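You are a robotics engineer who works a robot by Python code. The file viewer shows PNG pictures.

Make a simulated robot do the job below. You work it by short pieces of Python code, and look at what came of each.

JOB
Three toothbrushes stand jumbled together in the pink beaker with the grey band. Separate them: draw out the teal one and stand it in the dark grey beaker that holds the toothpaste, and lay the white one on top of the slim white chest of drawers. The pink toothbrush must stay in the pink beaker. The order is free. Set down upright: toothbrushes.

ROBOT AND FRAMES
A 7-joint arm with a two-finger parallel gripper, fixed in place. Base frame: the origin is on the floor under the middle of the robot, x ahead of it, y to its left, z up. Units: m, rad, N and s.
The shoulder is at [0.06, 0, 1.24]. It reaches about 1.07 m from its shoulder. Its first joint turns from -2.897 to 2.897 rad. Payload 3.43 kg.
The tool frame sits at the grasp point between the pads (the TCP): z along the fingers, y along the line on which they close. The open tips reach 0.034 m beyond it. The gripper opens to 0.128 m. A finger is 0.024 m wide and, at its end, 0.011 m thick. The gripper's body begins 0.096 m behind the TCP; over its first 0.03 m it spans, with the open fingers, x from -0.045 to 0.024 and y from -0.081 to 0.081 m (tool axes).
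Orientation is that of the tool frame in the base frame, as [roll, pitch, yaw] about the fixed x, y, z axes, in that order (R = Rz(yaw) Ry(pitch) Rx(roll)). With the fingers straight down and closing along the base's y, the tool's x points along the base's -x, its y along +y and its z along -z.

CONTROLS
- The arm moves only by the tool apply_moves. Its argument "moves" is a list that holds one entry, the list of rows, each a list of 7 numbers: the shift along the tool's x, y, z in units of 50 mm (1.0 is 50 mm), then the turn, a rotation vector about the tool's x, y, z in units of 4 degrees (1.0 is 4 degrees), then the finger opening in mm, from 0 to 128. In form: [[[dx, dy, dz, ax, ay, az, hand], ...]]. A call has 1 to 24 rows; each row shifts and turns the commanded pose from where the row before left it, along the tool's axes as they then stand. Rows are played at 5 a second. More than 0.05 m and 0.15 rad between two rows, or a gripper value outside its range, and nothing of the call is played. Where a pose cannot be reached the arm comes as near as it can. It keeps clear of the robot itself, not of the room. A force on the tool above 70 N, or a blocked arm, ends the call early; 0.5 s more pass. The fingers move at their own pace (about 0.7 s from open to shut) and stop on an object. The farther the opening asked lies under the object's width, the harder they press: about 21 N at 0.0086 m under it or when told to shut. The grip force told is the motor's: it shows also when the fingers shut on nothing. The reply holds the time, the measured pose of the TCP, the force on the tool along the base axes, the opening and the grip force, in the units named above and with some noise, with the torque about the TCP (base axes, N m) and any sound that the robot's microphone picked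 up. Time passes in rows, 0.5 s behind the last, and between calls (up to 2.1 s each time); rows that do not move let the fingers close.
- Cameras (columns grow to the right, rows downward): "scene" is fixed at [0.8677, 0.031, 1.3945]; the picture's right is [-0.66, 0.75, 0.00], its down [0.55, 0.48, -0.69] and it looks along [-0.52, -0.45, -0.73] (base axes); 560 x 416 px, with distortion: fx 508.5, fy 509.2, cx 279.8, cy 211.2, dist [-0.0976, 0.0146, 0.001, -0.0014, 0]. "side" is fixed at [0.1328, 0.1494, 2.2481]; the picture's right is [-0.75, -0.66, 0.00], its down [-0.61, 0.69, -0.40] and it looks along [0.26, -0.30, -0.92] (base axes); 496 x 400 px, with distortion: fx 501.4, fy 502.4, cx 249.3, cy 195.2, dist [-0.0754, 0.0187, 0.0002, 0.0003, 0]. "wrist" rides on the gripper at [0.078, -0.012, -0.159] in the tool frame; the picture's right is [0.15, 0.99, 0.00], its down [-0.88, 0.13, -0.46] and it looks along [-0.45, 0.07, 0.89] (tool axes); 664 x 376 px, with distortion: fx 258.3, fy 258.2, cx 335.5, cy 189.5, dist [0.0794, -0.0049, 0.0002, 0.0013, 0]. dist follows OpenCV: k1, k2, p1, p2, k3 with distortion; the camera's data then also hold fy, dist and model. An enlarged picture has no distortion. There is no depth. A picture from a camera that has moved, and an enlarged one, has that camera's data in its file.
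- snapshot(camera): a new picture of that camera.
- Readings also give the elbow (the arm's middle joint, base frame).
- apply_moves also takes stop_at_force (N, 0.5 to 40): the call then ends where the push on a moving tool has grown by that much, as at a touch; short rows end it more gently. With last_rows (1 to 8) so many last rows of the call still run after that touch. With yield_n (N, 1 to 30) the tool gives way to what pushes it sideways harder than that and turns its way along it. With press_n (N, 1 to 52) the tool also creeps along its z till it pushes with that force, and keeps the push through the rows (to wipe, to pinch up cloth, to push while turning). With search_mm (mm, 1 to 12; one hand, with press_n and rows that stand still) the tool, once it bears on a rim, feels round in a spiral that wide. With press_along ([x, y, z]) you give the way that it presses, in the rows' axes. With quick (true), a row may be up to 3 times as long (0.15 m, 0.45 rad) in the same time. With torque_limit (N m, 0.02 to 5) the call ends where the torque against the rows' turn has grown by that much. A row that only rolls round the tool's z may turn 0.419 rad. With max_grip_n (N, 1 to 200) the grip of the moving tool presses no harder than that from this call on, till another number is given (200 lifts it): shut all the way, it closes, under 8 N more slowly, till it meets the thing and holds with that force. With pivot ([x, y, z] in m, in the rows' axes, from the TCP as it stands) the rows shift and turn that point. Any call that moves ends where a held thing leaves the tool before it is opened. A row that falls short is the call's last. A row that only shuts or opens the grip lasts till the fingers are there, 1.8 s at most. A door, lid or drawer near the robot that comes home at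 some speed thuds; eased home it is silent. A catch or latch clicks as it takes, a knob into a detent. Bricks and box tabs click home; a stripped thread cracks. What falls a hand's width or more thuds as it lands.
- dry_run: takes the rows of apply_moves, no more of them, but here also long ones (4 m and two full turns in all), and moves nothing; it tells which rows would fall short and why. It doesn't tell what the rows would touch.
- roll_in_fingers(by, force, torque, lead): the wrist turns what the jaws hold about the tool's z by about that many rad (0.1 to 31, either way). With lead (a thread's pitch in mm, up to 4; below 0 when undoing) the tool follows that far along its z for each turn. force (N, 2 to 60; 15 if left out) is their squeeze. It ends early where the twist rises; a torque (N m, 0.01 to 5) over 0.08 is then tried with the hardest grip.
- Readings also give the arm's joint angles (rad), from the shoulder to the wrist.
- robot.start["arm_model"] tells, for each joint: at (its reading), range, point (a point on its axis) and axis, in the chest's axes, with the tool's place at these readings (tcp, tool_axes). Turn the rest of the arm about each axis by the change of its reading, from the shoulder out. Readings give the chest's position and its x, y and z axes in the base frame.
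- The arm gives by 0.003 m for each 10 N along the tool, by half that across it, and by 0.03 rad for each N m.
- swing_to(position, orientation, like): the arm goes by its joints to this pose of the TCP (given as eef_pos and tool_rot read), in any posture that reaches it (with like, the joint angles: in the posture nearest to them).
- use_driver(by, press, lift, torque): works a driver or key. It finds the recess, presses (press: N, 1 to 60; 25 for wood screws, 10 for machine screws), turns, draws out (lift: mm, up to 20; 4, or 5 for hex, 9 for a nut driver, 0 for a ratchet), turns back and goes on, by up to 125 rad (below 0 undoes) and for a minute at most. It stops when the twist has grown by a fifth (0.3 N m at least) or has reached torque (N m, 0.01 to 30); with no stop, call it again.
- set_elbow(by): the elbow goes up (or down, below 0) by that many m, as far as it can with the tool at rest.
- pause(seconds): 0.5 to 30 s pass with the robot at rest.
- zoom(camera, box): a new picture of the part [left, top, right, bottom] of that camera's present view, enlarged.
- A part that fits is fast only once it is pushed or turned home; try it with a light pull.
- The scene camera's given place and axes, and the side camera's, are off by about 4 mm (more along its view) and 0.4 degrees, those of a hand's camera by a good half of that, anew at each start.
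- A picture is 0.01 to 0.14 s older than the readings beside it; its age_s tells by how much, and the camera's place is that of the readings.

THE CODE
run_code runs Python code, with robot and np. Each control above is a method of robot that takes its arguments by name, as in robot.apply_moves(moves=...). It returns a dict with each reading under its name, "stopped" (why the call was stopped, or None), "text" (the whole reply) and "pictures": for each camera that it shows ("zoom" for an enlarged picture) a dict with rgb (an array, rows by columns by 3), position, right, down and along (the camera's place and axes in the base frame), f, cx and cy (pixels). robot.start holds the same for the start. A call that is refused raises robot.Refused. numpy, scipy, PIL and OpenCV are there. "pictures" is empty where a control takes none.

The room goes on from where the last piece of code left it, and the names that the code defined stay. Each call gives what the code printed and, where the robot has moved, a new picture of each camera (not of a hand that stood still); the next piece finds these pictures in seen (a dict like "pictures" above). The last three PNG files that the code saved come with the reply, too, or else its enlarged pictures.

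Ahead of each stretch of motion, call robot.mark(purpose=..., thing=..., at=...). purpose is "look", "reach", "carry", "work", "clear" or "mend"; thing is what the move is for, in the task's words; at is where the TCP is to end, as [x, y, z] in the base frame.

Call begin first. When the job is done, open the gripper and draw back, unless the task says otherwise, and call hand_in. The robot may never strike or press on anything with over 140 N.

Request:
begin()

```text
The code runs in /workdir/runs/start0.
clock: 0.0
eef_pos: [0.3335, -0.3349, 0.9452]
tool_rot: [-3.141, -0.001, 3.14]
contact_force: [0.7, 0.1, 0.5]
moment: [0.0, -0.01, 0.01]
gripper_width: 0.1279
grip_force: 0.1
joint angles: [-0.126, 1.581, 1.695, 2.238, -1.503, -1.466, -2.115]
elbow: [0.498, 0.0123, 1.2388]
chest position: [0.0594, -0.0008, 1.2391]
chest axes: [[1.0, 0.0, 0.0001], [0.0, 1.0, 0.0], [-0.0001, 0.0, 1.0]]
at 0 s; pictures: scene, wrist, side
```

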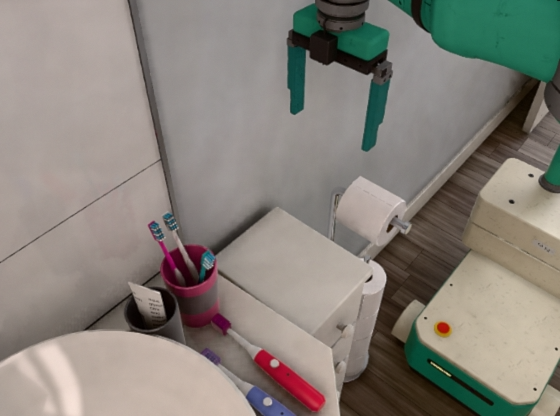

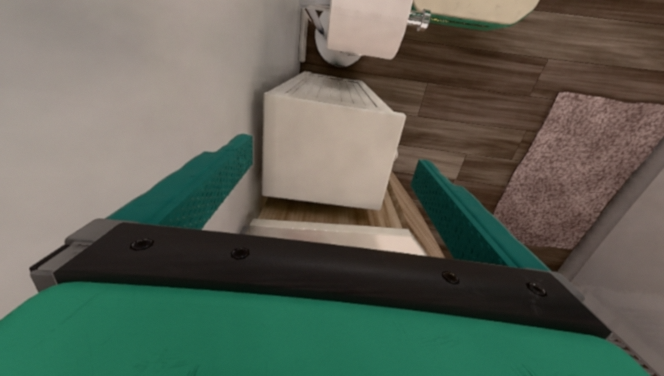

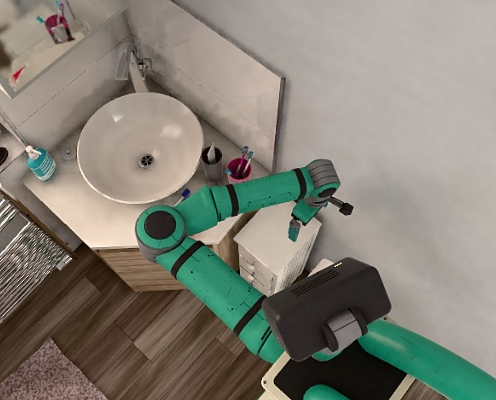

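```python
print({k:v for k,v in robot.start.items() if k not in('pictures',)})
for k,p in robot.start['pictures'].items():
    print(k,{a:b for a,b in p.items() if a!='rgb'})
z1=robot.zoom(camera='scene',box=[110,195,250,335])
z2=robot.zoom(camera='side',box=[192,130,272,200])
for z in (z1,z2):
    p=z['pictures']['zoom'];print({a:b for a,b in p.items() if a!='rgb'},p['rgb'].shape)
```

```text
{'stopped': None, 'text': 'clock: 0.0\neef_pos: [0.3335, -0.3349, 0.9452]\ntool_rot: [-3.141, -0.001, 3.14]\ncontact_force: [0.7, 0.1, 0.5]\nmoment: [0.0, -0.01, 0.01]\ngripper_width: 0.1279\ngrip_force: 0.1\njoint angles: [-0.126, 1.581, 1.695, 2.238, -1.503, -1.466, -2.115]\nelbow: [0.498, 0.0123, 1.2388]\nchest position: [0.0594, -0.0008, 1.2391]\nchest axes: [[1.0, 0.0, 0.0001], [0.0, 1.0, 0.0], [-0.0001, 0.0, 1.0]]', 'clock': 0.0, 'eef_pos': [0.3335, -0.3349, 0.9452], 'tool_rot': [-3.141, -0.001, 3.14], 'contact_force': [0.7, 0.1, 0.5], 'moment': [0.0, -0.01, 0.01], 'gripper_width': 0.1279, 'grip_force': 0.1, 'joint angles': [-0.126, 1.581, 1.695, 2.238, -1.503, -1.466, -2.115], 'elbow': [0.498, 0.0123, 1.2388], 'chest position': [0.0594, -0.0008, 1.2391], 'chest axes': [[1.0, 0.0, 0.0001], [0.0, 1.0, 0.0], [-0.0001, 0.0, 1.0]], 'arm_model': {'at': [-0.12479, 1.58214, 1.69419, 2.23699, -1.50325, -1.46677, -2.11499], 'range': [[-2.86234, 2.86234], [-1.46608, 2.16421], [-2.56563, 2.56563], [0.03491, 2.56563], [-2.86234, 2.86234], [-2.00713, 2.00713], [-3.00197, 3.00197]], 'point': [[0.0001, 0.0, 0.1002], [0.0001, 0.0, 0.0002], [0.1294, 0.0163, 0.0016], [0.4363, 0.0142, 0.0], [0.4076, -0.1114, -0.0155], [0.2727, -0.3344, -0.0426], [0.2726, -0.3344, -0.1126]], 'axis': [[-0.0001, 0.0, -1.0], [0.1245, -0.9922, 0.0], [0.9922, 0.1245, 0.0112], [-0.0043, 0.1235, -0.9923], [-0.5149, -0.8509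, -0.1037], [-0.8556, 0.5177, 0.0001], [-0.0001, 0.0, -1.0]], 'slides': [False, False, False, False, False, False, False], 'tcp': [0.2726, -0.3344, -0.2936], 'tool_axes': [[-1.0, 0.0, 0.0001], [0.0, 1.0, 0.0], [-0.0001, 0.0, -1.0]]}}
scene {'position': array([0.8677, 0.031 , 1.3945]), 'right': array([-0.6594,  0.7518,  0.    ]), 'down': array([ 0.5454,  0.4783, -0.6884]), 'along': array([-0.5175, -0.4539, -0.7254]), 'f': 508.5, 'cx': 279.8, 'cy': 211.2, 'fy': 509.2, 'dist': array([-0.0976,  0.0146,  0.001 , -0.0014,  0.    ]), 'model': 'radial', 'age_s': 0.025}
wrist {'position': array([ 0.2552, -0.3454,  1.1041]), 'right': array([-1.474e-01,  9.890e-01,  3.000e-04]), 'down': array([0.8803, 0.1311, 0.4558]), 'along': array([ 0.4508,  0.0675, -0.8901]), 'f': 258.3, 'cx': 335.5, 'cy': 189.5, 'fy': 258.2, 'dist': array([ 0.0794, -0.0049,  0.0002,  0.0013,  0.    ]), 'model': 'radial', 'age_s': 0.023}
side {'position': array([0.1328, 0.1494, 2.2481]), 'right': array([-0.7521, -0.6591,  0.    ]), 'down': array([-0.6052,  0.6906, -0.3959]), 'along': array([ 0.2609, -0.2977, -0.9183]), 'f': 501.4, 'cx': 249.3, 'cy': 195.2, 'fy': 502.4, 'dist': array([-0.0754,  0.0187,  0.0002,  0.0003,  0.    ]), 'model': 'radial', 'age_s': 0.041}
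{'position': array([0.8677, 0.031 , 1.3945]), 'right': array([-0.6594,  0.7518,  0.    ]), 'down': array([ 0.5454,  0.4783, -0.6884]), 'along': array([-0.5175, -0.4539, -0.7254]), 'f': 1482.4, 'cx': 574.5, 'cy': 47.7, 'age_s': 0.025} (414, 560, 3)
{'position': array([0.1328, 0.1494, 2.2481]), 'right': array([-0.7521, -0.6591,  0.    ]), 'down': array([-0.6052,  0.6906, -0.3959]), 'along': array([ 0.2609, -0.2977, -0.9183]), 'f': 2824.2, 'cx': 345.7, 'cy': 367.2, 'age_s': 0.041} (394, 496, 3)
at 0 s; pictures: 002_zoom.png, 003_zoom.png
```

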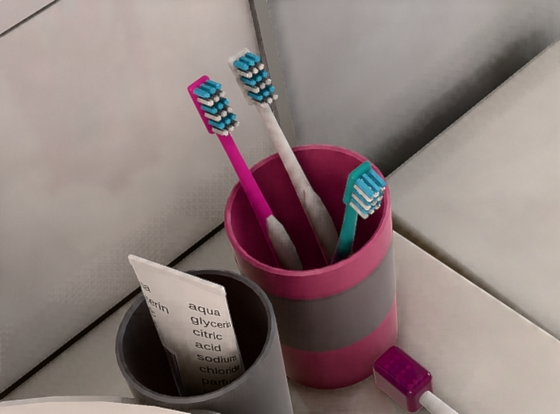

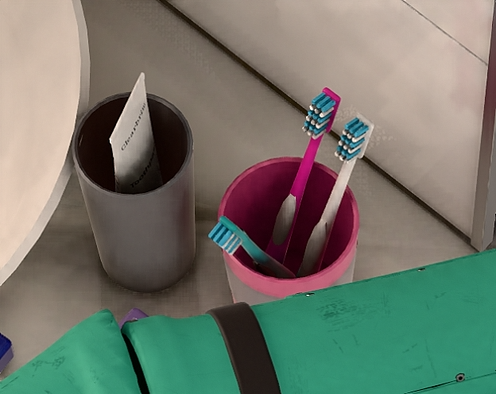

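```python
import cv2
from PIL import Image
from scipy.spatial.transform import Rotation as Rot
np.set_printoptions(precision=4,suppress=True)
def ray(p,u,v):
    if 'dist' in p:
        K=np.array([[p['f'],0,p['cx']],[0,p.get('fy',p['f']),p['cy']],[0,0,1]])
        x,y=cv2.undistortPoints(np.array([[[u,v]]],float),K,np.array(p['dist']))[0,0]
    else:
        x=(u-p['cx'])/p['f'];y=(v-p['cy'])/p['f']
    d=x*np.array(p['right'])+y*np.array(p['down'])+np.array(p['along'])
    return np.array(p['position']),d/np.linalg.norm(d)
def proj(p,X):
    X=np.atleast_2d(X)-p['position']
    c=np.stack([X@p['right'],X@p['down'],X@p['along']],1)
    if 'dist' in p:
        K=np.array([[p['f'],0,p['cx']],[0,p.get('fy',p['f']),p['cy']],[0,0,1]])
        return cv2.projectPoints(c,np.zeros(3),np.zeros(3),K,np.array(p['dist']))[0][:,0]
    return np.stack([p['cx']+p['f']*c[:,0]/c[:,2],p['cy']+p['f']*c[:,1]/c[:,2]],1)
def tri(*obs):
    A=np.zeros((3,3));b=np.zeros(3);rs=[ray(*o) for o in obs]
    for o,d in rs:
        M=np.eye(3)-np.outer(d,d);A+=M;b+=M@o
    X=np.linalg.solve(A,b)
    return X,[round(float(np.linalg.norm(np.cross(X-o,d))),4) for o,d in rs]
def onz(p,u,v,z):
    o,d=ray(p,u,v);return o+d*(z-o[2])/d[2]
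def zm(cam,box): return robot.zoom(camera=cam,box=box)['pictures']['zoom']
def save(p,name,s=2,grid=False):
    im=cv2.resize(p['rgb'],None,fx=s,fy=s,interpolation=cv2.INTER_CUBIC)
    Image.fromarray(im).save(name)
Z1=z1['pictures']['zoom'];Z2=z2['pictures']['zoom']
A1=zm('scene',[135,205,245,287]);A2=zm('side',[213,140,268,185])
save(A1,'a1.png');save(A2,'a2.png')
for p in (A1,A2): print({a:b for a,b in p.items() if a!='rgb'},p['rgb'].shape)
```

```text
{'position': array([0.8677, 0.031 , 1.3945]), 'right': array([-0.6594,  0.7518,  0.    ]), 'down': array([ 0.5454,  0.4783, -0.6884]), 'along': array([-0.5175, -0.4539, -0.7254]), 'f': 2546.3, 'cx': 732.7, 'cy': 31.2, 'age_s': 0.025} (414, 560, 3)
{'position': array([0.1328, 0.1494, 2.2481]), 'right': array([-0.7521, -0.6591,  0.    ]), 'down': array([-0.6052,  0.6906, -0.3959]), 'along': array([ 0.2609, -0.2977, -0.9183]), 'f': 4394.4, 'cx': 325.3, 'cy': 483.2, 'age_s': 0.041} (394, 496, 3)
at 0 s; pictures: a1.png, a2.png
```

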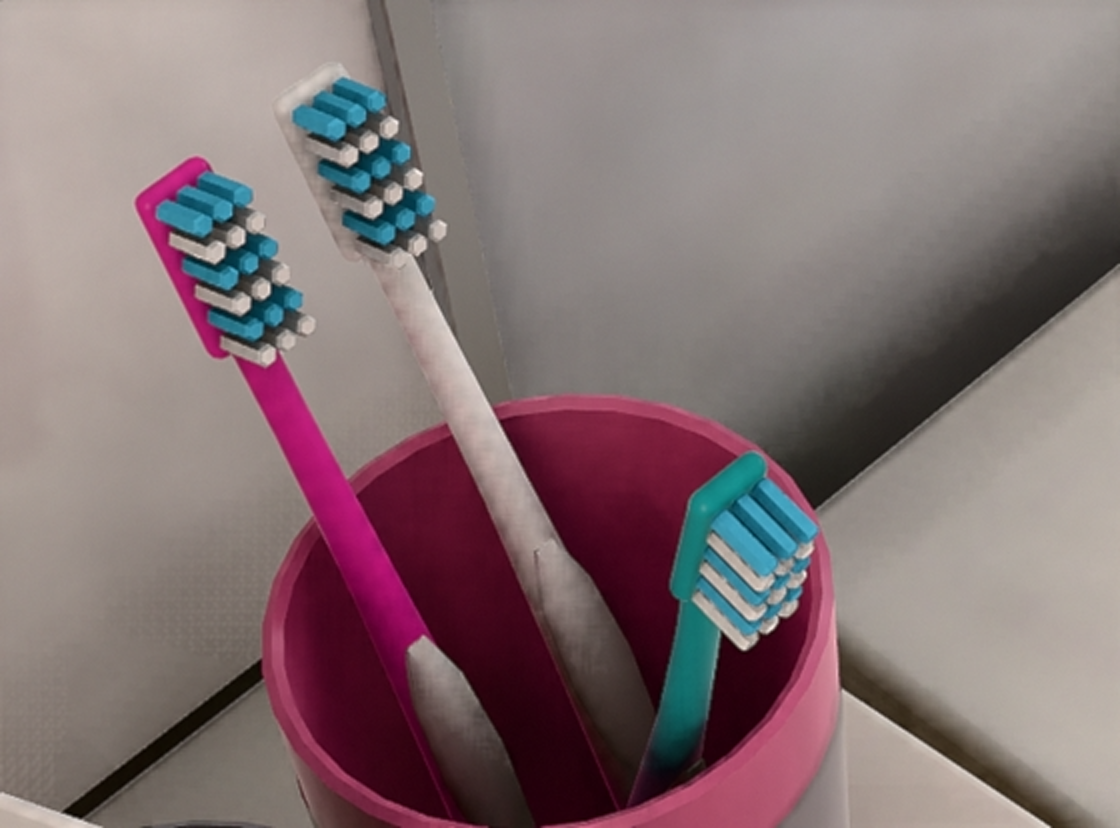

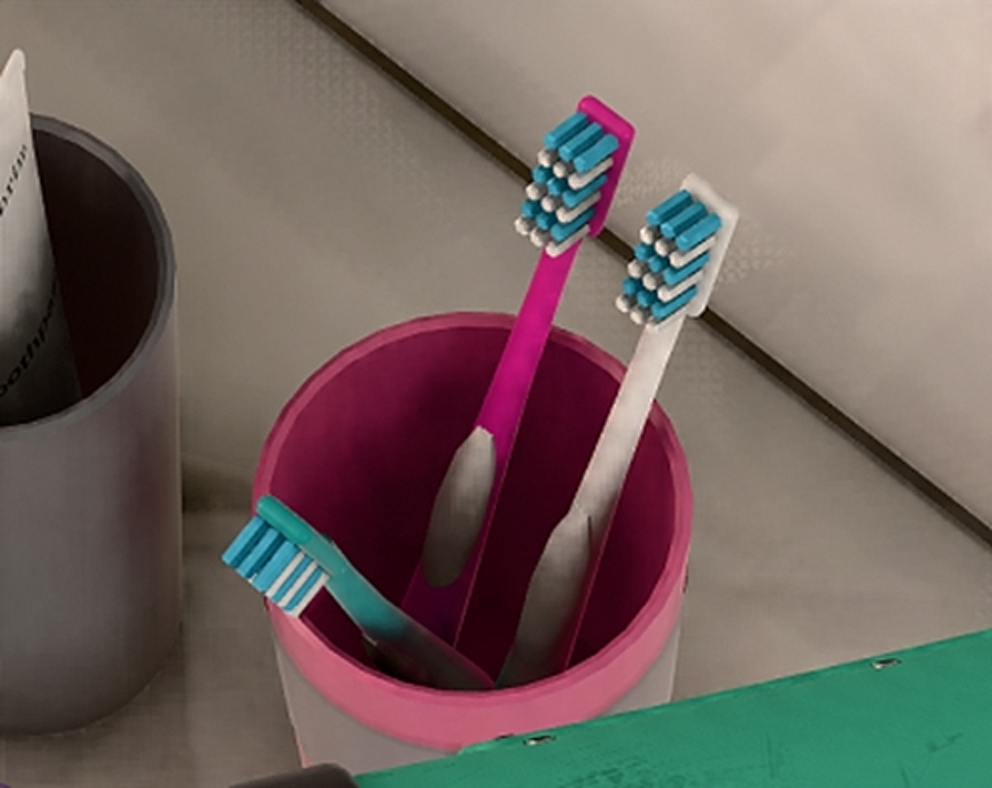

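```python
def h(p,u,v,s=2): return (p,(u+.5)/s-.5,(v+.5)/s-.5)
P={}
for n,a,b in [('pink_top',(172,182),(608,115)),('pink_c1',(143,205),(588,102)),('pink_c2',(200,163),(630,130)),('pink_grip',(420,640),(485,430)),
 ('white_top',(310,87),(714,194)),('white_c1',(283,108),(693,180)),('white_c2',(337,68),(735,210)),('white_grip',(548,543),(578,512)),
 ('white_br1',(397,258),(622,302)),('white_br3',(438,230),(653,324)),('pink_br1',(266,355),(521,227)),('pink_br3',(307,325),(553,248)),
 ('teal_c1',(699,502),(266,503)),('teal_c2',(755,460),(310,537)),('teal_br1',(767,566),(229,557)),('teal_br3',(808,533),(259,584)),('teal_br63',(788,607),(292,610)),('teal_grip',(697,768),(370,645))]:
    P[n],e=tri(h(A1,*a),h(A2,*b));print(n,P[n],e)
from scipy.optimize import least_squares
def fitcircle(obs,x0):
    def f(x):
        return [np.linalg.norm(onz(*o,x[2])[:2]-x[:2])-x[3] for o in obs]
    r=least_squares(f,x0);return r.x,np.abs(r.fun).max()
obs=[h(A1,*q) for q in [(263,640),(290,555),(400,448),(580,395),(700,418),(835,610),(790,725),(700,795),(300,748)]]+[h(A2,*q) for q in [(470,311),(360,338),(275,425),(692,510),(670,420),(590,345),(660,612),(570,683),(470,700),(370,680)]]
print('pink',fitcircle(obs,[.55,-.4,.9,.04]))
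obs=[(Z1,*q) for q in [(116,350),(125,318),(205,270),(250,280),(276,320),(260,365),(215,396),(135,385)]]+[(Z2,*q) for q in [(74,145),(90,110),(115,96),(165,99),(193,140),(180,175),(135,199),(90,182)]]
print('grey',fitcircle(obs,[.6,-.4,.9,.04]))
B1=zm('scene',[200,190,390,380]);B2=zm('side',[222,190,332,300])
save(B1,'b1.png');save(B2,'b2.png')
save(robot.start['pictures']['wrist'],'w0.png')
```

```text
pink_top [ 0.6342 -0.4106  0.8803] [0.0018, 0.0018]
pink_c1 [ 0.639  -0.4108  0.8793] [0.0016, 0.0016]
pink_c2 [ 0.6293 -0.4109  0.88  ] [0.0019, 0.0019]
pink_grip [ 0.6343 -0.3758  0.8081] [0.0021, 0.0021]
white_top [ 0.6099 -0.4112  0.8795] [0.002, 0.002]
white_c1 [ 0.6147 -0.4111  0.8791] [0.0019, 0.0019]
white_c2 [ 0.605  -0.4112  0.8795] [0.002, 0.002]
white_grip [ 0.6105 -0.3747  0.8085] [0.0018, 0.0018]
white_br1 [ 0.6143 -0.3915  0.8619] [0.0018, 0.0018]
white_br3 [ 0.6071 -0.3915  0.8619] [0.0021, 0.0021]
pink_br1 [ 0.6377 -0.391   0.8621] [0.0016, 0.0016]
pink_br3 [ 0.6305 -0.3914  0.862 ] [0.0019, 0.0019]
teal_c1 [ 0.6269 -0.3126  0.8848] [0.0018, 0.0018]
teal_c2 [ 0.617  -0.3129  0.884 ] [0.0019, 0.0019]
teal_br1 [ 0.6262 -0.3018  0.8803] [0.0022, 0.0022]
teal_br3 [ 0.6189 -0.3016  0.8802] [0.002, 0.002]
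teal_br63 [ 0.6188 -0.3087  0.8586] [0.0021, 0.0021]
teal_grip [ 0.6222 -0.3307  0.8055] [0.0018, 0.0018]
pink (array([ 0.6231, -0.359 ,  0.8174,  0.0399]), np.float64(0.003280982966445224))
grey (array([ 0.7108, -0.3279,  0.8415,  0.0337]), np.float64(0.0027753761646827947))
at 0 s; pictures: b1.png, b2.png, w0.png
```

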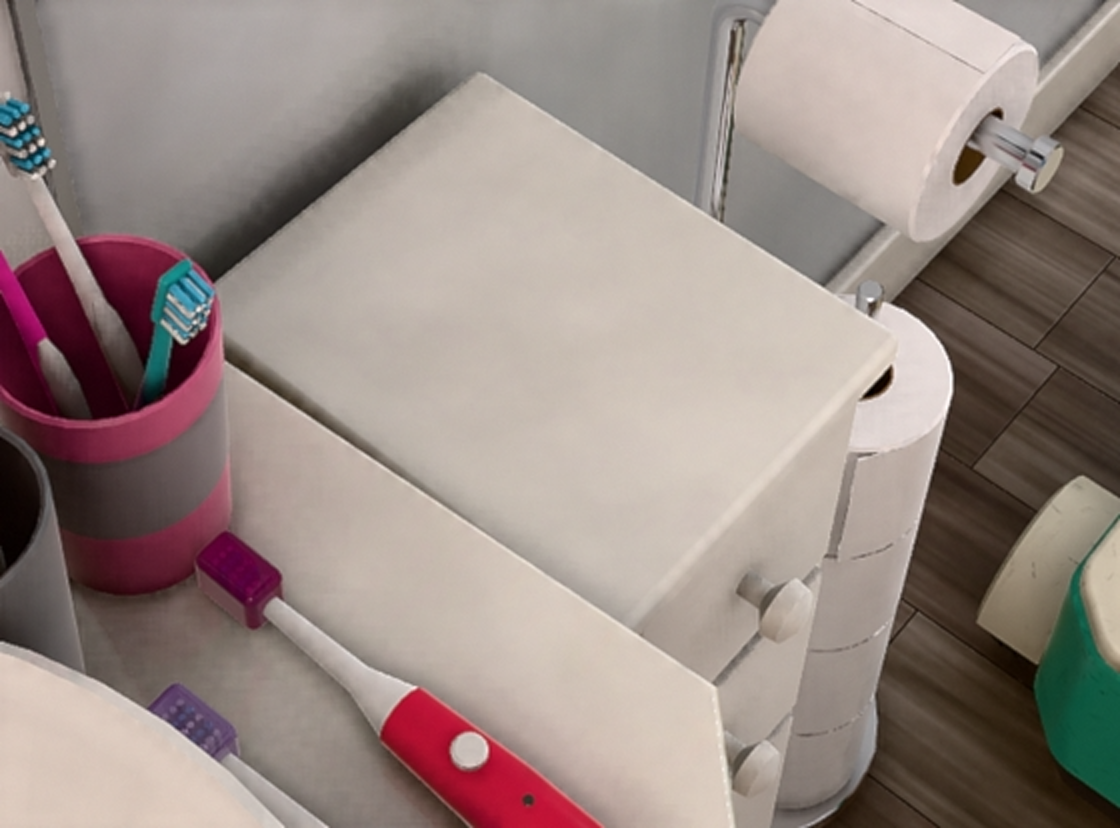

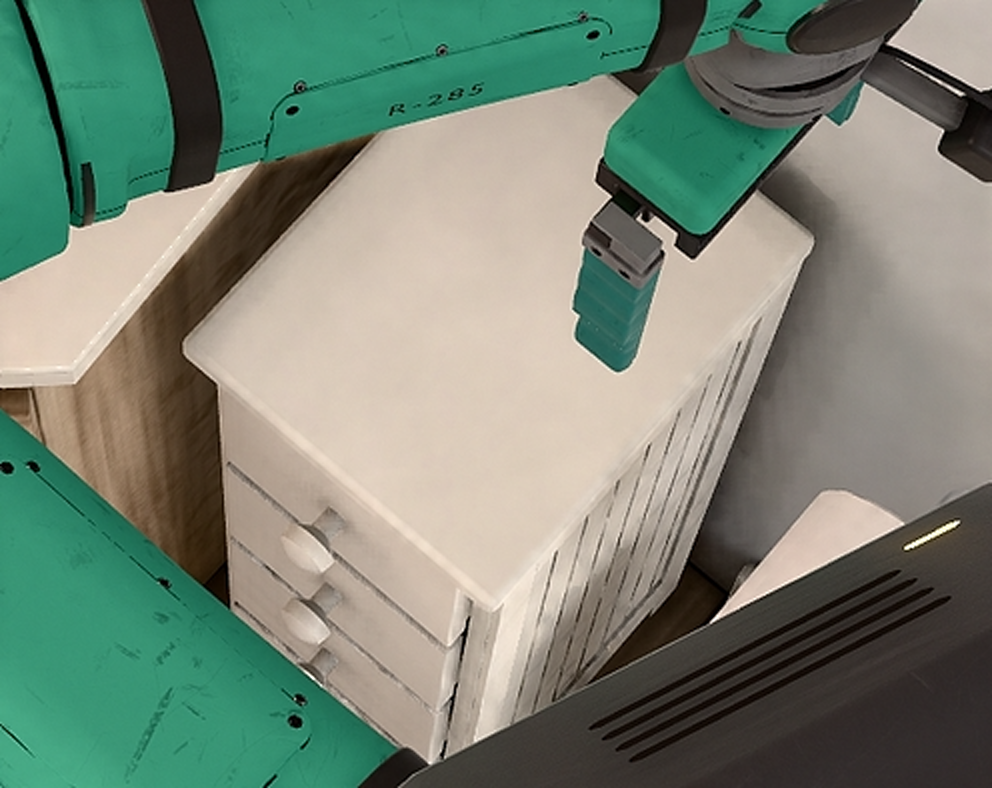

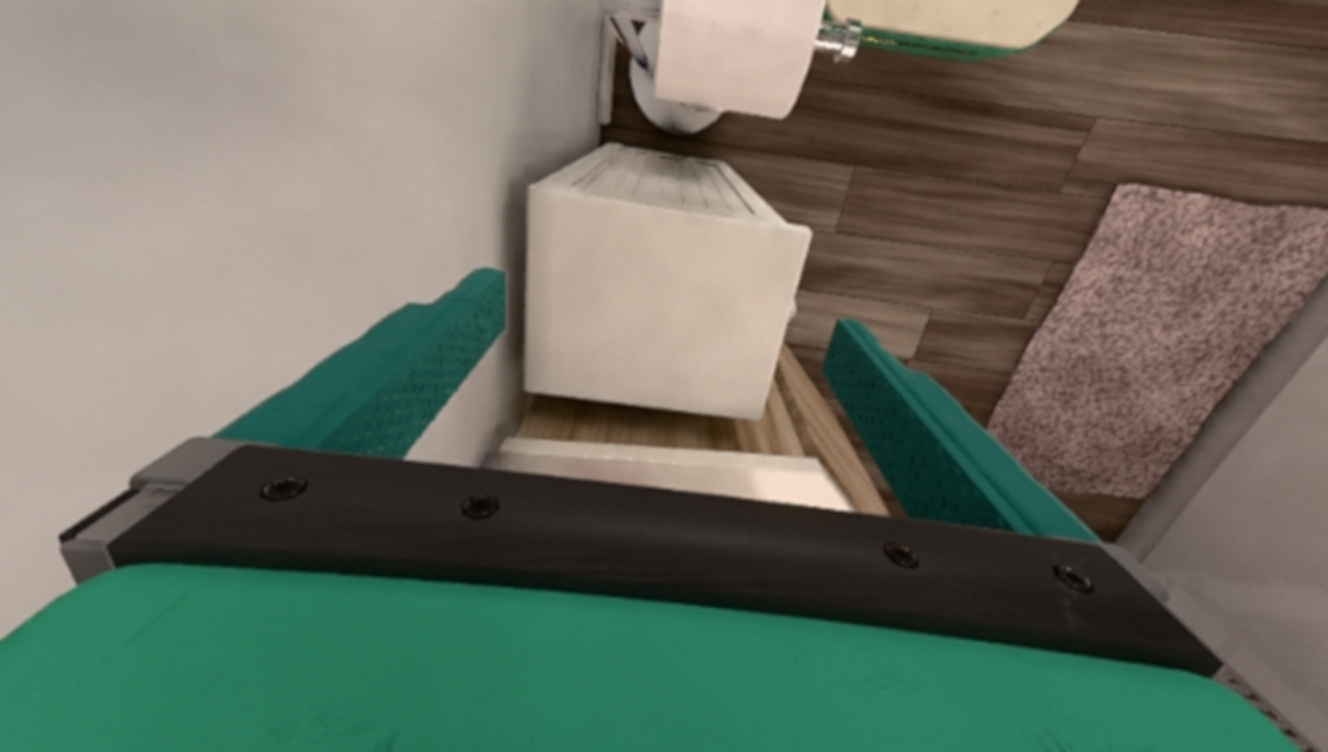

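```python
W0=robot.start['pictures']['wrist'];S0=robot.start['pictures']['scene'];D0=robot.start['pictures']['side']
print('chest back near',tri(h(B1,482,73),h(B2,812,237)),tri(h(B1,482,73),h(B2,812,237),h(W0,528,187)))
print('chest front near',tri(h(B1,893,340),h(B2,492,603)),tri(h(B1,893,340),h(B2,492,603),h(W0,809,228)))
print('chest front far',tri(h(B2,185,345),h(W0,761,417)))
print('counter corner',tri(h(B1,715,686),h(B2,75,372)),tri(h(B1,715,686),h(B2,75,372),h(W0,821,469)))
print('paste c1',tri((Z1,129,255),(Z2,142,72)),'c2',tri((Z1,224,287),(Z2,110,139)))
C1=zm('scene',[275,0,405,160]);C2=zm('side',[275,165,365,250])
C3=zm('scene',[110,270,200,350])
save(C1,'c1.png');save(C2,'c2.png');save(C3,'c3.png')
```

```text
chest back near (array([ 0.3337, -0.4474,  0.6544]), [0.003, 0.003]) (array([ 0.3306, -0.4513,  0.649 ]), [0.0036, 0.0048, 0.0039])
chest front near (array([ 0.335 , -0.2135,  0.6522]), [0.0024, 0.0024]) (array([ 0.3307, -0.2153,  0.6456]), [0.0021, 0.0058, 0.005])
chest front far (array([ 0.5205, -0.2146,  0.646 ]), [0.004, 0.004])
counter corner (array([ 0.538 , -0.1586,  0.7051]), [0.0026, 0.0026]) (array([ 0.5365, -0.1595,  0.7001]), [0.0023, 0.004, 0.0023])
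paste c1 (array([ 0.7185, -0.3487,  0.8883]), [0.0018, 0.0018]) c2 (array([ 0.7029, -0.3062,  0.8892]), [0.0021, 0.0021])
at 0 s; pictures: c1.png, c2.png, c3.png
```

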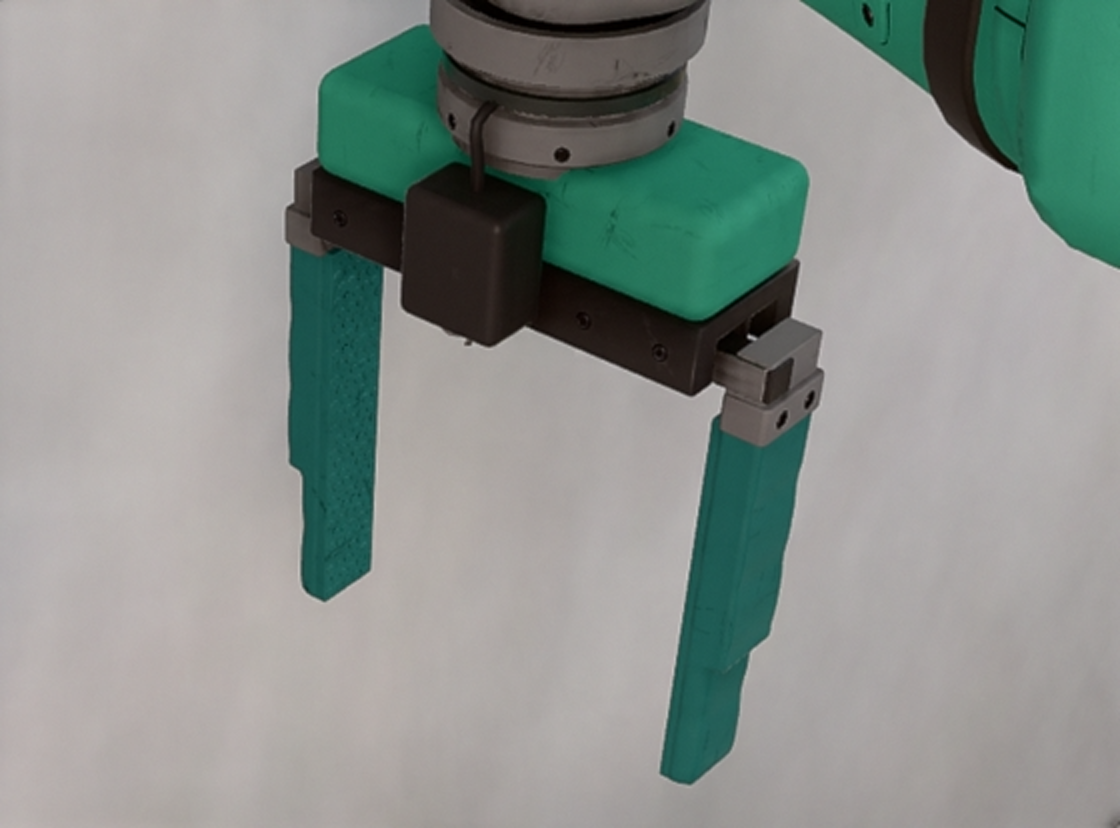

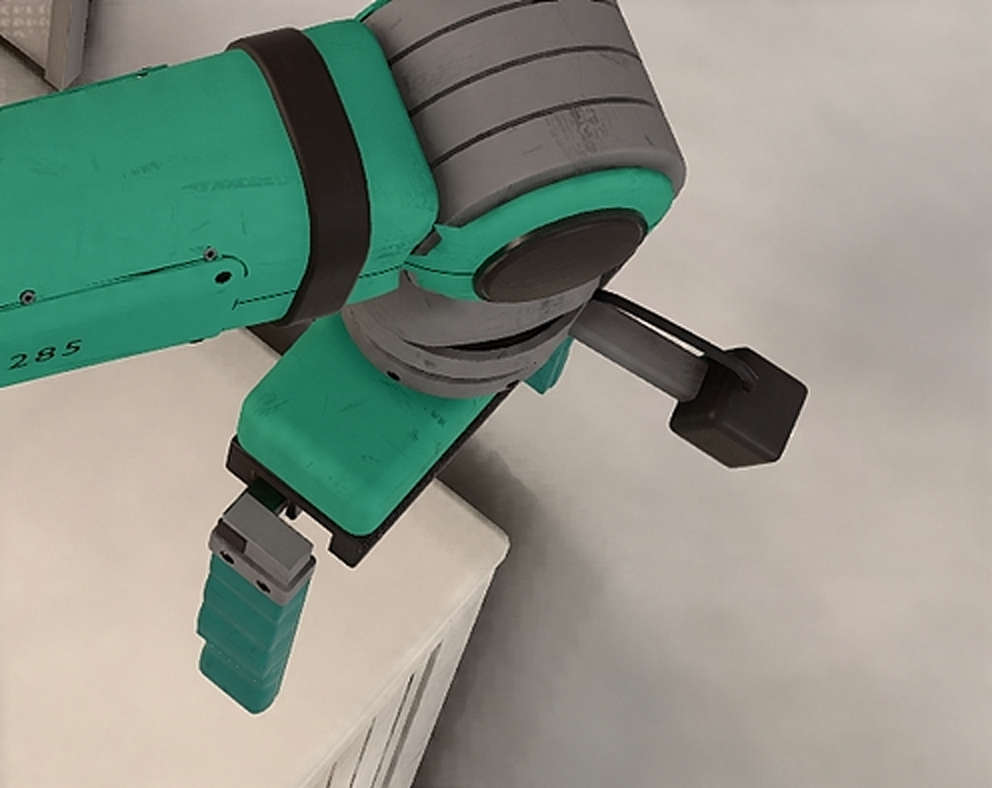

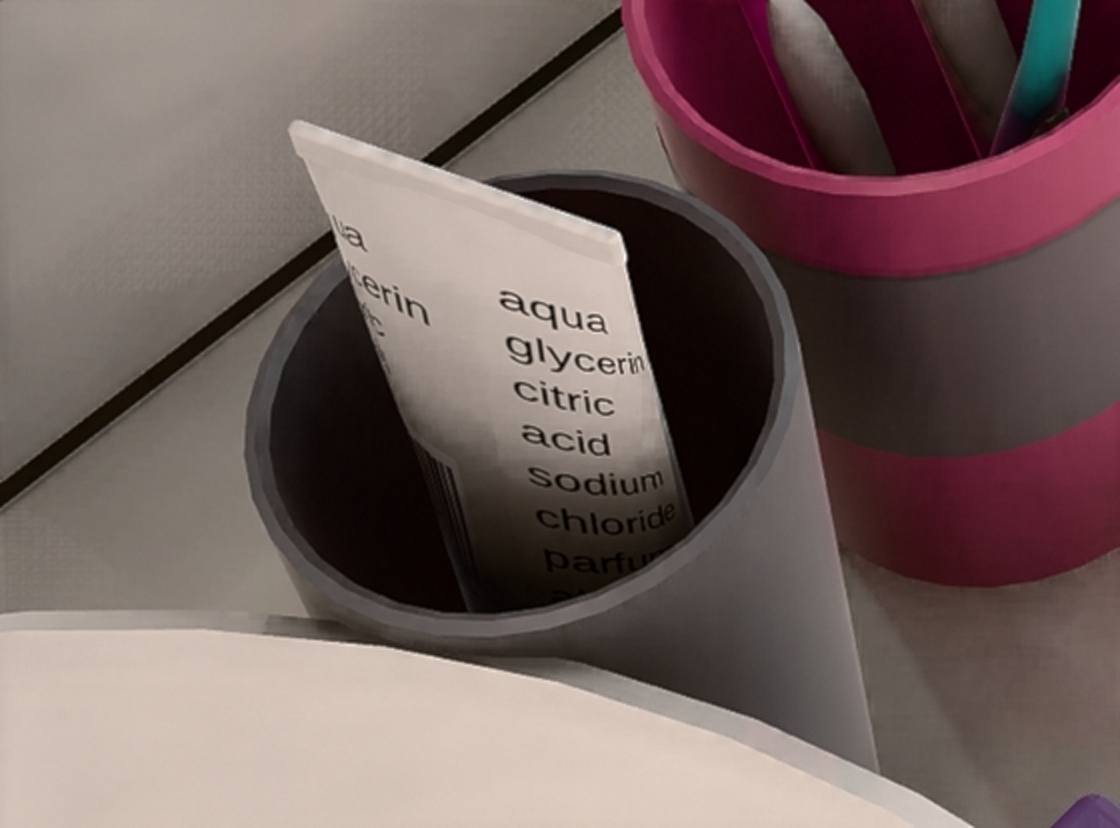

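```python
print('backsplash foot',[onz(*h(C3,*q),0.703) for q in [(0,497),(620,20)]],[onz(*h(A2,*q),0.703) for q in [(305,0),(990,535)]])
print('splash top corner', [onz(D0,283,78,z) for z in (1.0,1.1,1.2,1.3)])
print('cam in C2',proj(C2,W0['position'])*2)
R0=Rot.from_euler('xyz',robot.start['tool_rot']).as_matrix();p0=np.array(robot.start['eef_pos'])
for q in [(-.012,-.064,.034),(.012,-.064,.034),(-.012,.064,.034),(-.012,.075,.034),(.012,.075,.034)]:
    X=p0+R0@np.array(q);print(q,proj(C1,X)*2+.5,proj(C2,X)*2+.5,proj(W0,X)*2+.5)
obs=[(D0,*q) for q in [(77,150),(100,104),(145,92),(190,112),(204,145),(185,186),(140,204),(95,188)]]+[(S0,*q) for q in [(0,362),(50,339),(100,330),(150,334),(200,355),(240,392)]]
print('basin',fitcircle(obs,[.85,-.2,.85,.18]))
E1=zm('side',[192,138,232,182]);E2=zm('scene',[150,235,235,335])
save(E1,'e1.png');save(E2,'e2.png')
im=(255*(cv2.resize(E1['rgb'],None,fx=2,fy=2,interpolation=cv2.INTER_CUBIC)/255.)**0.5).astype(np.uint8);Image.fromarray(im).save('e1.png')
```

```text
backsplash foot [array([ 0.7362, -0.4617,  0.703 ]), array([ 0.6142, -0.461 ,  0.703 ])] [array([ 0.7636, -0.4648,  0.703 ]), array([ 0.5826, -0.4644,  0.703 ])]
splash top corner [array([ 0.6649, -0.6126,  1.    ]), array([ 0.6223, -0.5516,  1.1   ]), array([ 0.5797, -0.4905,  1.2   ]), array([ 0.537 , -0.4295,  1.3   ])]
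cam in C2 [[722.0583 419.9633]]
(-0.012, -0.064, 0.034) [[316.4547 591.3739]] [[486.1568 350.8359]] [[506.2316 340.7223]]
(0.012, -0.064, 0.034) [[364.1993 558.5076]] [[547.0147 397.9618]] [[506.2432 282.8814]]
(-0.012, 0.064, 0.034) [[644.4049 759.8347]] [[225.3441 643.431 ]] [[815.6543 382.7732]]
(-0.012, 0.075, 0.034) [[674.9519 775.526 ]] [[202.2726 669.314 ]] [[841.5057 386.246 ]]
(0.012, 0.075, 0.034) [[720.8341 736.9674]] [[263.6475 719.2627]] [[859.8544 333.4447]]
basin (array([ 0.9164, -0.2084,  0.8344,  0.2059]), np.float64(0.010930323683786713))
at 0 s; pictures: e2.png, e1.png
```

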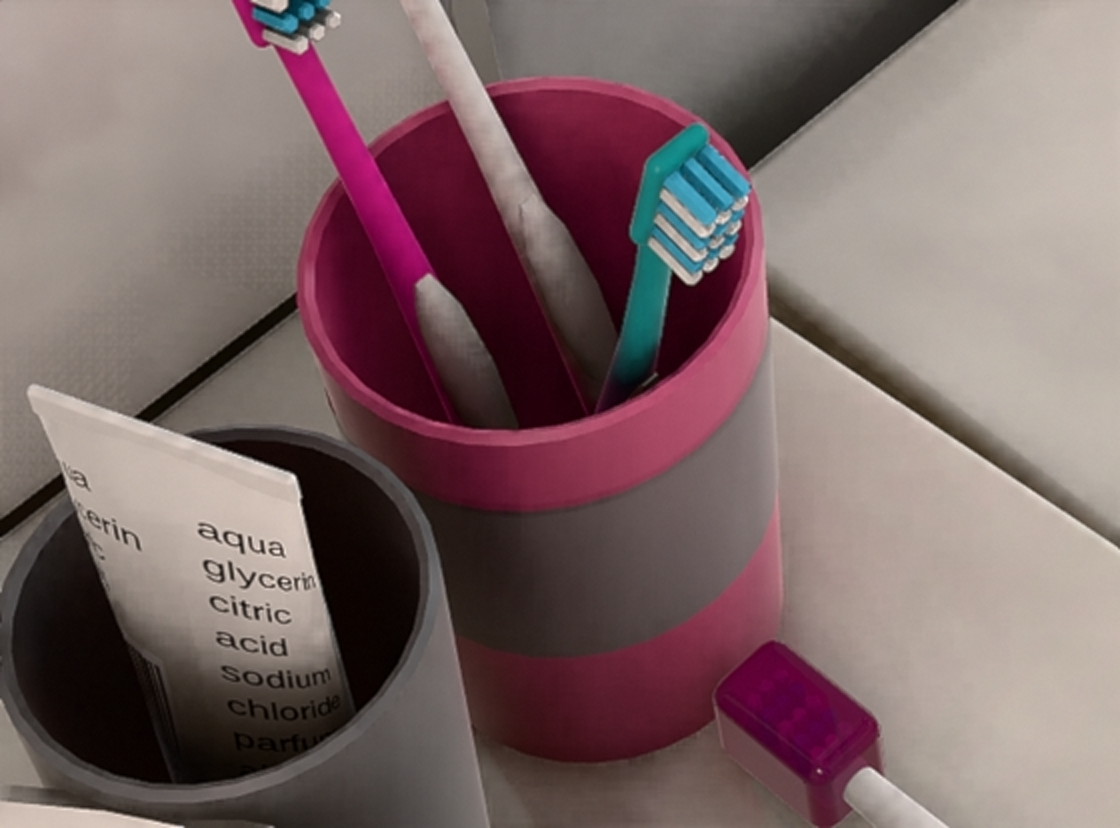

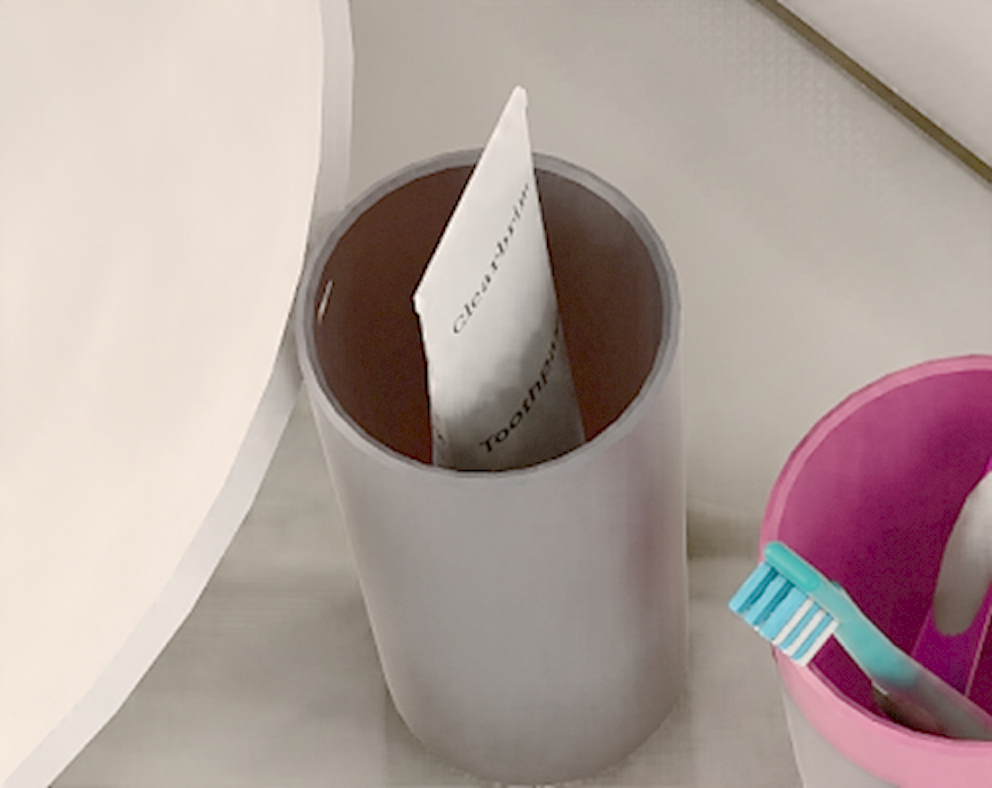

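```python
def camname(p):
    if np.allclose(p['position'],S0['position'],atol=1e-3): return 0
    if np.allclose(p['position'],D0['position'],atol=1e-3): return 1
    return 2
CAL=np.zeros((3,6))
def cor(p,cal=None):
    cal=CAL if cal is None else cal
    c=cal[camname(p)];M=np.stack([p['right'],p['down'],p['along']],1)
    M2=M@Rot.from_rotvec(c[3:]).as_matrix()
    q=dict(p);q['position']=np.array(p['position'])+M@c[:3];q['right'],q['down'],q['along']=M2.T
    return q
OBS={};KN=[]
for n,a,b in [('pink_c1',(143,205),(588,102)),('pink_c2',(200,163),(630,130)),('pink_grip',(420,640),(485,430)),
 ('white_c1',(283,108),(693,180)),('white_c2',(337,68),(735,210)),('white_grip',(548,543),(578,512)),
 ('white_br1',(397,258),(622,302)),('white_br3',(438,230),(653,324)),('pink_br1',(266,355),(521,227)),('pink_br3',(307,325),(553,248)),
 ('teal_c1',(699,502),(266,503)),('teal_c2',(755,460),(310,537)),('teal_br1',(767,566),(229,557)),('teal_br3',(808,533),(259,584)),('teal_br63',(788,607),(292,610))]:
    OBS[n]=[(h(A1,*a),.0006),(h(A2,*b),.0008)]
OBS['paste1']=[(h(C3,297,125),.0007),(h(E1,521,90),.0008)]
OBS['paste2']=[(h(C3,618,234),.0007),(h(E1,417,296),.0008)]
OBS['ch_bn']=[(h(B1,482,73),.002),(h(B2,812,237),.002),(h(W0,528,187),.002)]
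OBS['ch_fn']=[(h(B1,893,340),.002),(h(B2,492,603),.002),(h(W0,809,228),.002)]
OBS['ch_ff']=[(h(B2,185,345),.002),(h(W0,761,417),.002)]
OBS['counter']=[(h(B1,715,686),.002),(h(B2,75,372),.002),(h(W0,821,469),.004)]
T=lambda q:p0+R0@np.array(q)
KN=[(T((-.012,-.064,.034)),h(C1,325,602),.001),(T((.012,-.064,.034)),h(C1,372,571),.001),(T((-.012,.064,.034)),h(C1,659,775),.001),(T((-.012,.075,.034)),h(C1,689,788),.001),(T((.012,.075,.034)),h(C1,733,752),.001),
(T((-.012,.075,.034)),h(C2,197,671),.001),(T((.012,.075,.034)),h(C2,260,719),.001)]
def BA():
    global CAL,P
    names=list(OBS)
    X0=np.array([tri(*[o for o,s in OBS[n]])[0] for n in names])
    sig=np.array([[.003,.003,.005,.005,.005,.005]]*2+[[.0018,.0018,.003,.003,.003,.003]])
    def res(X,o,s,cal):
        q=cor(o[0],cal);oo,d=ray(q,o[1],o[2]);return np.cross(X-oo,d)/s
    def f(x):
        cal=x[:18].reshape(3,6);X=x[18:].reshape(-1,3);r=[(cal/sig).ravel()]
        for i,n in enumerate(names):
            for o,s in OBS[n]: r.append(res(X[i],o,s,cal))
        for Xk,o,s in KN: r.append(res(Xk,o,s,cal))
        return np.concatenate(r)
    r=least_squares(f,np.r_[CAL.ravel(),X0.ravel()],loss='soft_l1',max_nfev=15)
    CAL=r.x[:18].reshape(3,6);P=dict(zip(names,r.x[18:].reshape(-1,3)));print(CAL,r.cost)
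BA()
for n in P: print(n,P[n])
def c(o): return (cor(o[0]),o[1],o[2])
obs=[c(h(A1,*q)) for q in [(263,640),(290,550),(400,445),(580,395),(700,418),(835,610),(800,730),(700,805),(300,760)]]+[c(h(A2,*q)) for q in [(470,311),(360,338),(275,425),(692,510),(670,420),(590,345),(660,612),(570,683),(470,700),(370,680)]]
print('pink',fitcircle(obs,[.55,-.4,.9,.04]))
obs=[c(h(C3,*q)) for q in [(272,430),(300,330),(560,190),(680,212),(760,290),(775,360),(740,470),(640,575),(480,613),(370,585),(300,520)]]+[c(h(E1,*q)) for q in [(313,320),(330,255),(400,185),(560,175),(630,225),(664,320),(640,395),(580,447),(490,470),(400,450),(340,395)]]
print('grey inner',fitcircle(obs,[.7,-.33,.84,.03]))
print('grey foot',[onz(*c(h(E1,*q)),.70) for q in [(400,715),(450,765),(540,786),(620,762),(680,700)]])
print('pink foot',[onz(*c(h(E2,*q)),.70) for q in [(480,730),(580,763),(700,728),(781,620)]])
```

```text
[[-0.0016 -0.002   0.0039  0.0032 -0.0018 -0.0003]
 [-0.0003 -0.0005  0.0003 -0.0005  0.0012 -0.0017]
 [-0.0003  0.004   0.0018 -0.0037 -0.0006  0.0005]] 6.312340265489409
pink_c1 [ 0.6377 -0.4119  0.8826]
pink_c2 [ 0.628  -0.412   0.8832]
pink_grip [ 0.6328 -0.3772  0.8115]
white_c1 [ 0.6135 -0.4123  0.8822]
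white_c2 [ 0.6038 -0.4124  0.8826]
white_grip [ 0.6091 -0.3763  0.8118]
white_br1 [ 0.613  -0.3928  0.8651]
white_br3 [ 0.6058 -0.3928  0.865 ]
pink_br1 [ 0.6364 -0.3923  0.8654]
pink_br3 [ 0.6292 -0.3926  0.8652]
teal_c1 [ 0.6255 -0.3142  0.8876]
teal_c2 [ 0.6157 -0.3146  0.8867]
teal_br1 [ 0.6248 -0.3035  0.8831]
teal_br3 [ 0.6176 -0.3034  0.8829]
teal_br63 [ 0.6174 -0.3104  0.8614]
paste1 [ 0.7162 -0.3497  0.8909]
paste2 [ 0.7014 -0.3079  0.8924]
ch_bn [ 0.3325 -0.4507  0.6569]
ch_fn [ 0.3323 -0.2173  0.6527]
ch_ff [ 0.5192 -0.2153  0.6551]
counter [ 0.5361 -0.1618  0.7069]
pink (array([ 0.6214, -0.3607,  0.8203,  0.04  ]), np.float64(0.0021737938212904734))
grey inner (array([ 0.7089, -0.3293,  0.8455,  0.0308]), np.float64(0.001147235307021658))
grey foot [array([ 0.723 , -0.3052,  0.7   ]), array([ 0.7086, -0.3038,  0.7   ]), array([ 0.6928, -0.3119,  0.7   ]), array([ 0.6848, -0.3256,  0.7   ]), array([ 0.685 , -0.3427,  0.7   ])]
pink foot [array([ 0.652 , -0.3644,  0.7   ]), array([ 0.6442, -0.3448,  0.7   ]), array([ 0.624 , -0.3333,  0.7   ]), array([ 0.5972, -0.339 ,  0.7   ])]
at 0 s; pictures: none, as the robot has not moved
```

```python
from scipy.spatial.transform import Slerp
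from scipy.ndimage import gaussian_filter1d
cur={'p':p0.copy(),'R':R0.copy(),'g':128.}
def unit(v): v=np.array(v,float);return v/np.linalg.norm(v)
def frame(z,x):
    z=unit(z);x=np.array(x,float);x=unit(x-z*(x@z));return np.stack([x,np.cross(z,x),z],1)
def plan(wps,sm=0.9):
    # wps: (p,R,g,nrows); piecewise-linear in time, corners and ends smoothed
    ps=[cur['p']]+[np.array(w[0],float) for w in wps];Rs=[cur['R']]+[w[1] for w in wps];gs=[cur['g']]+[w[2] for w in wps]
    ts=np.r_[0,np.cumsum([w[3] for w in wps])].astype(float);pad=int(np.ceil(sm)) if sm else 0
    tt=np.arange(-pad*10,(ts[-1]+pad)*10+1)/10;tc=np.clip(tt,0,ts[-1])
    q=Slerp(ts,Rot.from_matrix(np.array(Rs)))(tc).as_quat()
    for i in range(1,len(q)):
        if q[i]@q[i-1]<0:q[i]*=-1
    A=np.c_[np.stack([np.interp(tc,ts,np.array(ps)[:,k]) for k in range(3)],1),q,np.interp(tc,ts,gs)]
    B=gaussian_filter1d(A,sm*10*0.7,axis=0,mode='nearest') if sm else A.copy()
    B[-1]=A[-1];B=B[10::10]
    rows=[];p=cur['p'];R=cur['R']
    for b in B:
        Rn=Rot.from_quat(b[3:7]).as_matrix()
        rows.append([float(v) for v in np.r_[R.T@(b[:3]-p)/.05,Rot.from_matrix(R.T@Rn).as_rotvec()/np.radians(4),np.clip(b[7],0,128)]]);p=b[:3];R=Rn
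    return rows,(ps[-1],Rs[-1],gs[-1])
def meas(r): return np.array(r['eef_pos']),Rot.from_euler('xyz',r['tool_rot']).as_matrix()
def run(pl,**kw):
    global last
    rows,(p,R,g)=pl
    r=robot.apply_moves(moves=[rows],**kw);last=r;print(r['text'])
    mp,mR=meas(r)
    print('err',mp-p,np.degrees(Rot.from_matrix(R.T@mR).as_rotvec()))
    if r['stopped']: cur.update(p=mp,R=mR,g=g)
    else: cur.update(p=np.array(p),R=R,g=g)
    return r
tT=np.array([0.6208,-0.3143,0.888]);aT=unit([0,.31,.95]);RT=frame(-aT,[0,1,0])
pl=plan([(tT+aT*0.11+np.array([-0.01,0,0]),RT,36,13),(tT+aT*0.065,RT,36,3)])
print(np.round(pl[0],2));print(robot.dry_run(moves=[pl[0]])['text'])
```

```text
[[ -0.11   0.02  -0.02   0.07  -0.07   0.43 126.23]
 [ -0.32   0.07  -0.05   0.21  -0.21   1.31 120.82]
 [ -0.41   0.13  -0.07   0.27  -0.27   1.69 113.85]
 [ -0.4    0.18  -0.06   0.27  -0.27   1.71 106.77]
 [ -0.37   0.23  -0.06   0.27  -0.27   1.71  99.69]
 [ -0.35   0.27  -0.06   0.27  -0.27   1.71  92.62]
 [ -0.31   0.31  -0.06   0.27  -0.27   1.71  85.54]
 [ -0.27   0.34  -0.06   0.27  -0.27   1.71  78.46]
 [ -0.23   0.37  -0.06   0.27  -0.27   1.71  71.38]
 [ -0.19   0.39  -0.06   0.27  -0.27   1.71  64.31]
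 [ -0.14   0.41  -0.07   0.27  -0.27   1.71  57.23]
 [ -0.09   0.43  -0.07   0.27  -0.27   1.71  50.15]
 [ -0.04   0.43  -0.07   0.27  -0.27   1.69  43.18]
 [  0.     0.34   0.     0.21  -0.21   1.31  37.77]
 [  0.01   0.15   0.21   0.06  -0.06   0.4   36.11]
 [  0.     0.07   0.29   0.    -0.     0.03  36.  ]
 [  0.     0.05   0.23   0.    -0.     0.    36.  ]
 [  0.     0.02   0.08   0.    -0.     0.    36.  ]]
every row is in reach
at 0 s; pictures: scene, wrist, side
```

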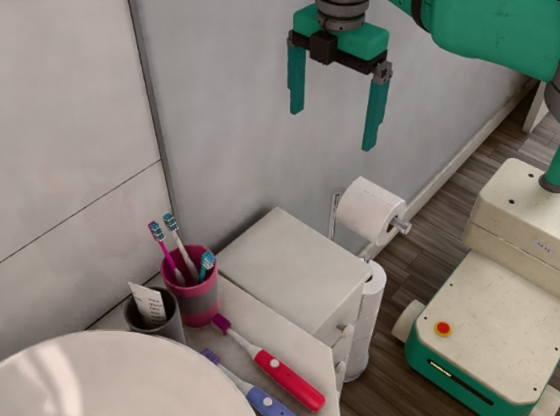

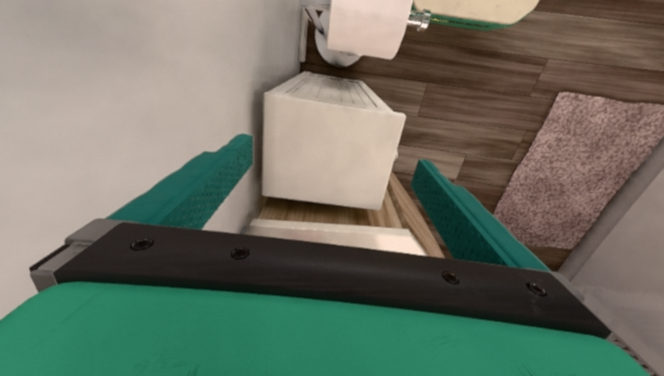

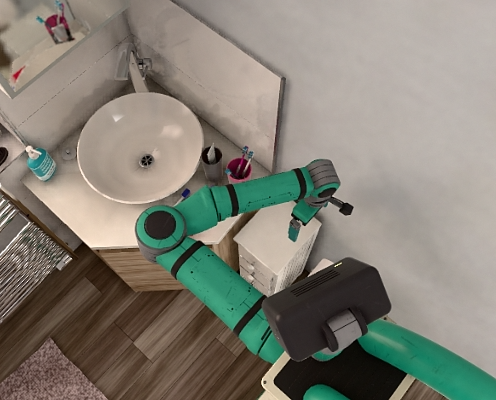

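```python
pl=plan([(tT+aT*0.08+np.array([-0.008,0,0]),RT,36,13),(tT+aT*0.052,RT,36,2)])
robot.mark(purpose='reach',thing='teal toothbrush',at=[float(v) for v in tT+aT*0.003])
r=run(pl)
W1=robot.snapshot(camera='wrist')['pictures']['wrist']
F1=zm('wrist',[250,130,470,290]);save(F1,'f1.png')
F2=zm('scene',[130,170,290,300]);save(F2,'f2.png')
```

```text
clock: 3.8
eef_pos: [0.6203, -0.2961, 0.9382]
tool_rot: [3.14, 0.315, 1.569]
contact_force: [-0.1, 0.0, 1.3]
moment: [-0.01, 0.0, 0.02]
gripper_width: 0.0375
grip_force: 0.0
joint angles: [-0.417, 1.506, 1.653, 1.7, -1.588, -1.194, 0.305]
elbow: [0.472, 0.1411, 1.2111]
joints allow a turn about the tool's z of: [2.618, -3.316]
chest position: [0.0594, -0.0009, 1.2391]
chest axes: [[1.0, 0.0, 0.0], [0.0, 1.0, 0.0], [0.0, 0.0, 1.0]]
err [-0.0005  0.0021  0.0008] [-0.0593  0.0241  0.0979]
at 4 s; pictures: scene, wrist, side, f1.png, f2.png
```

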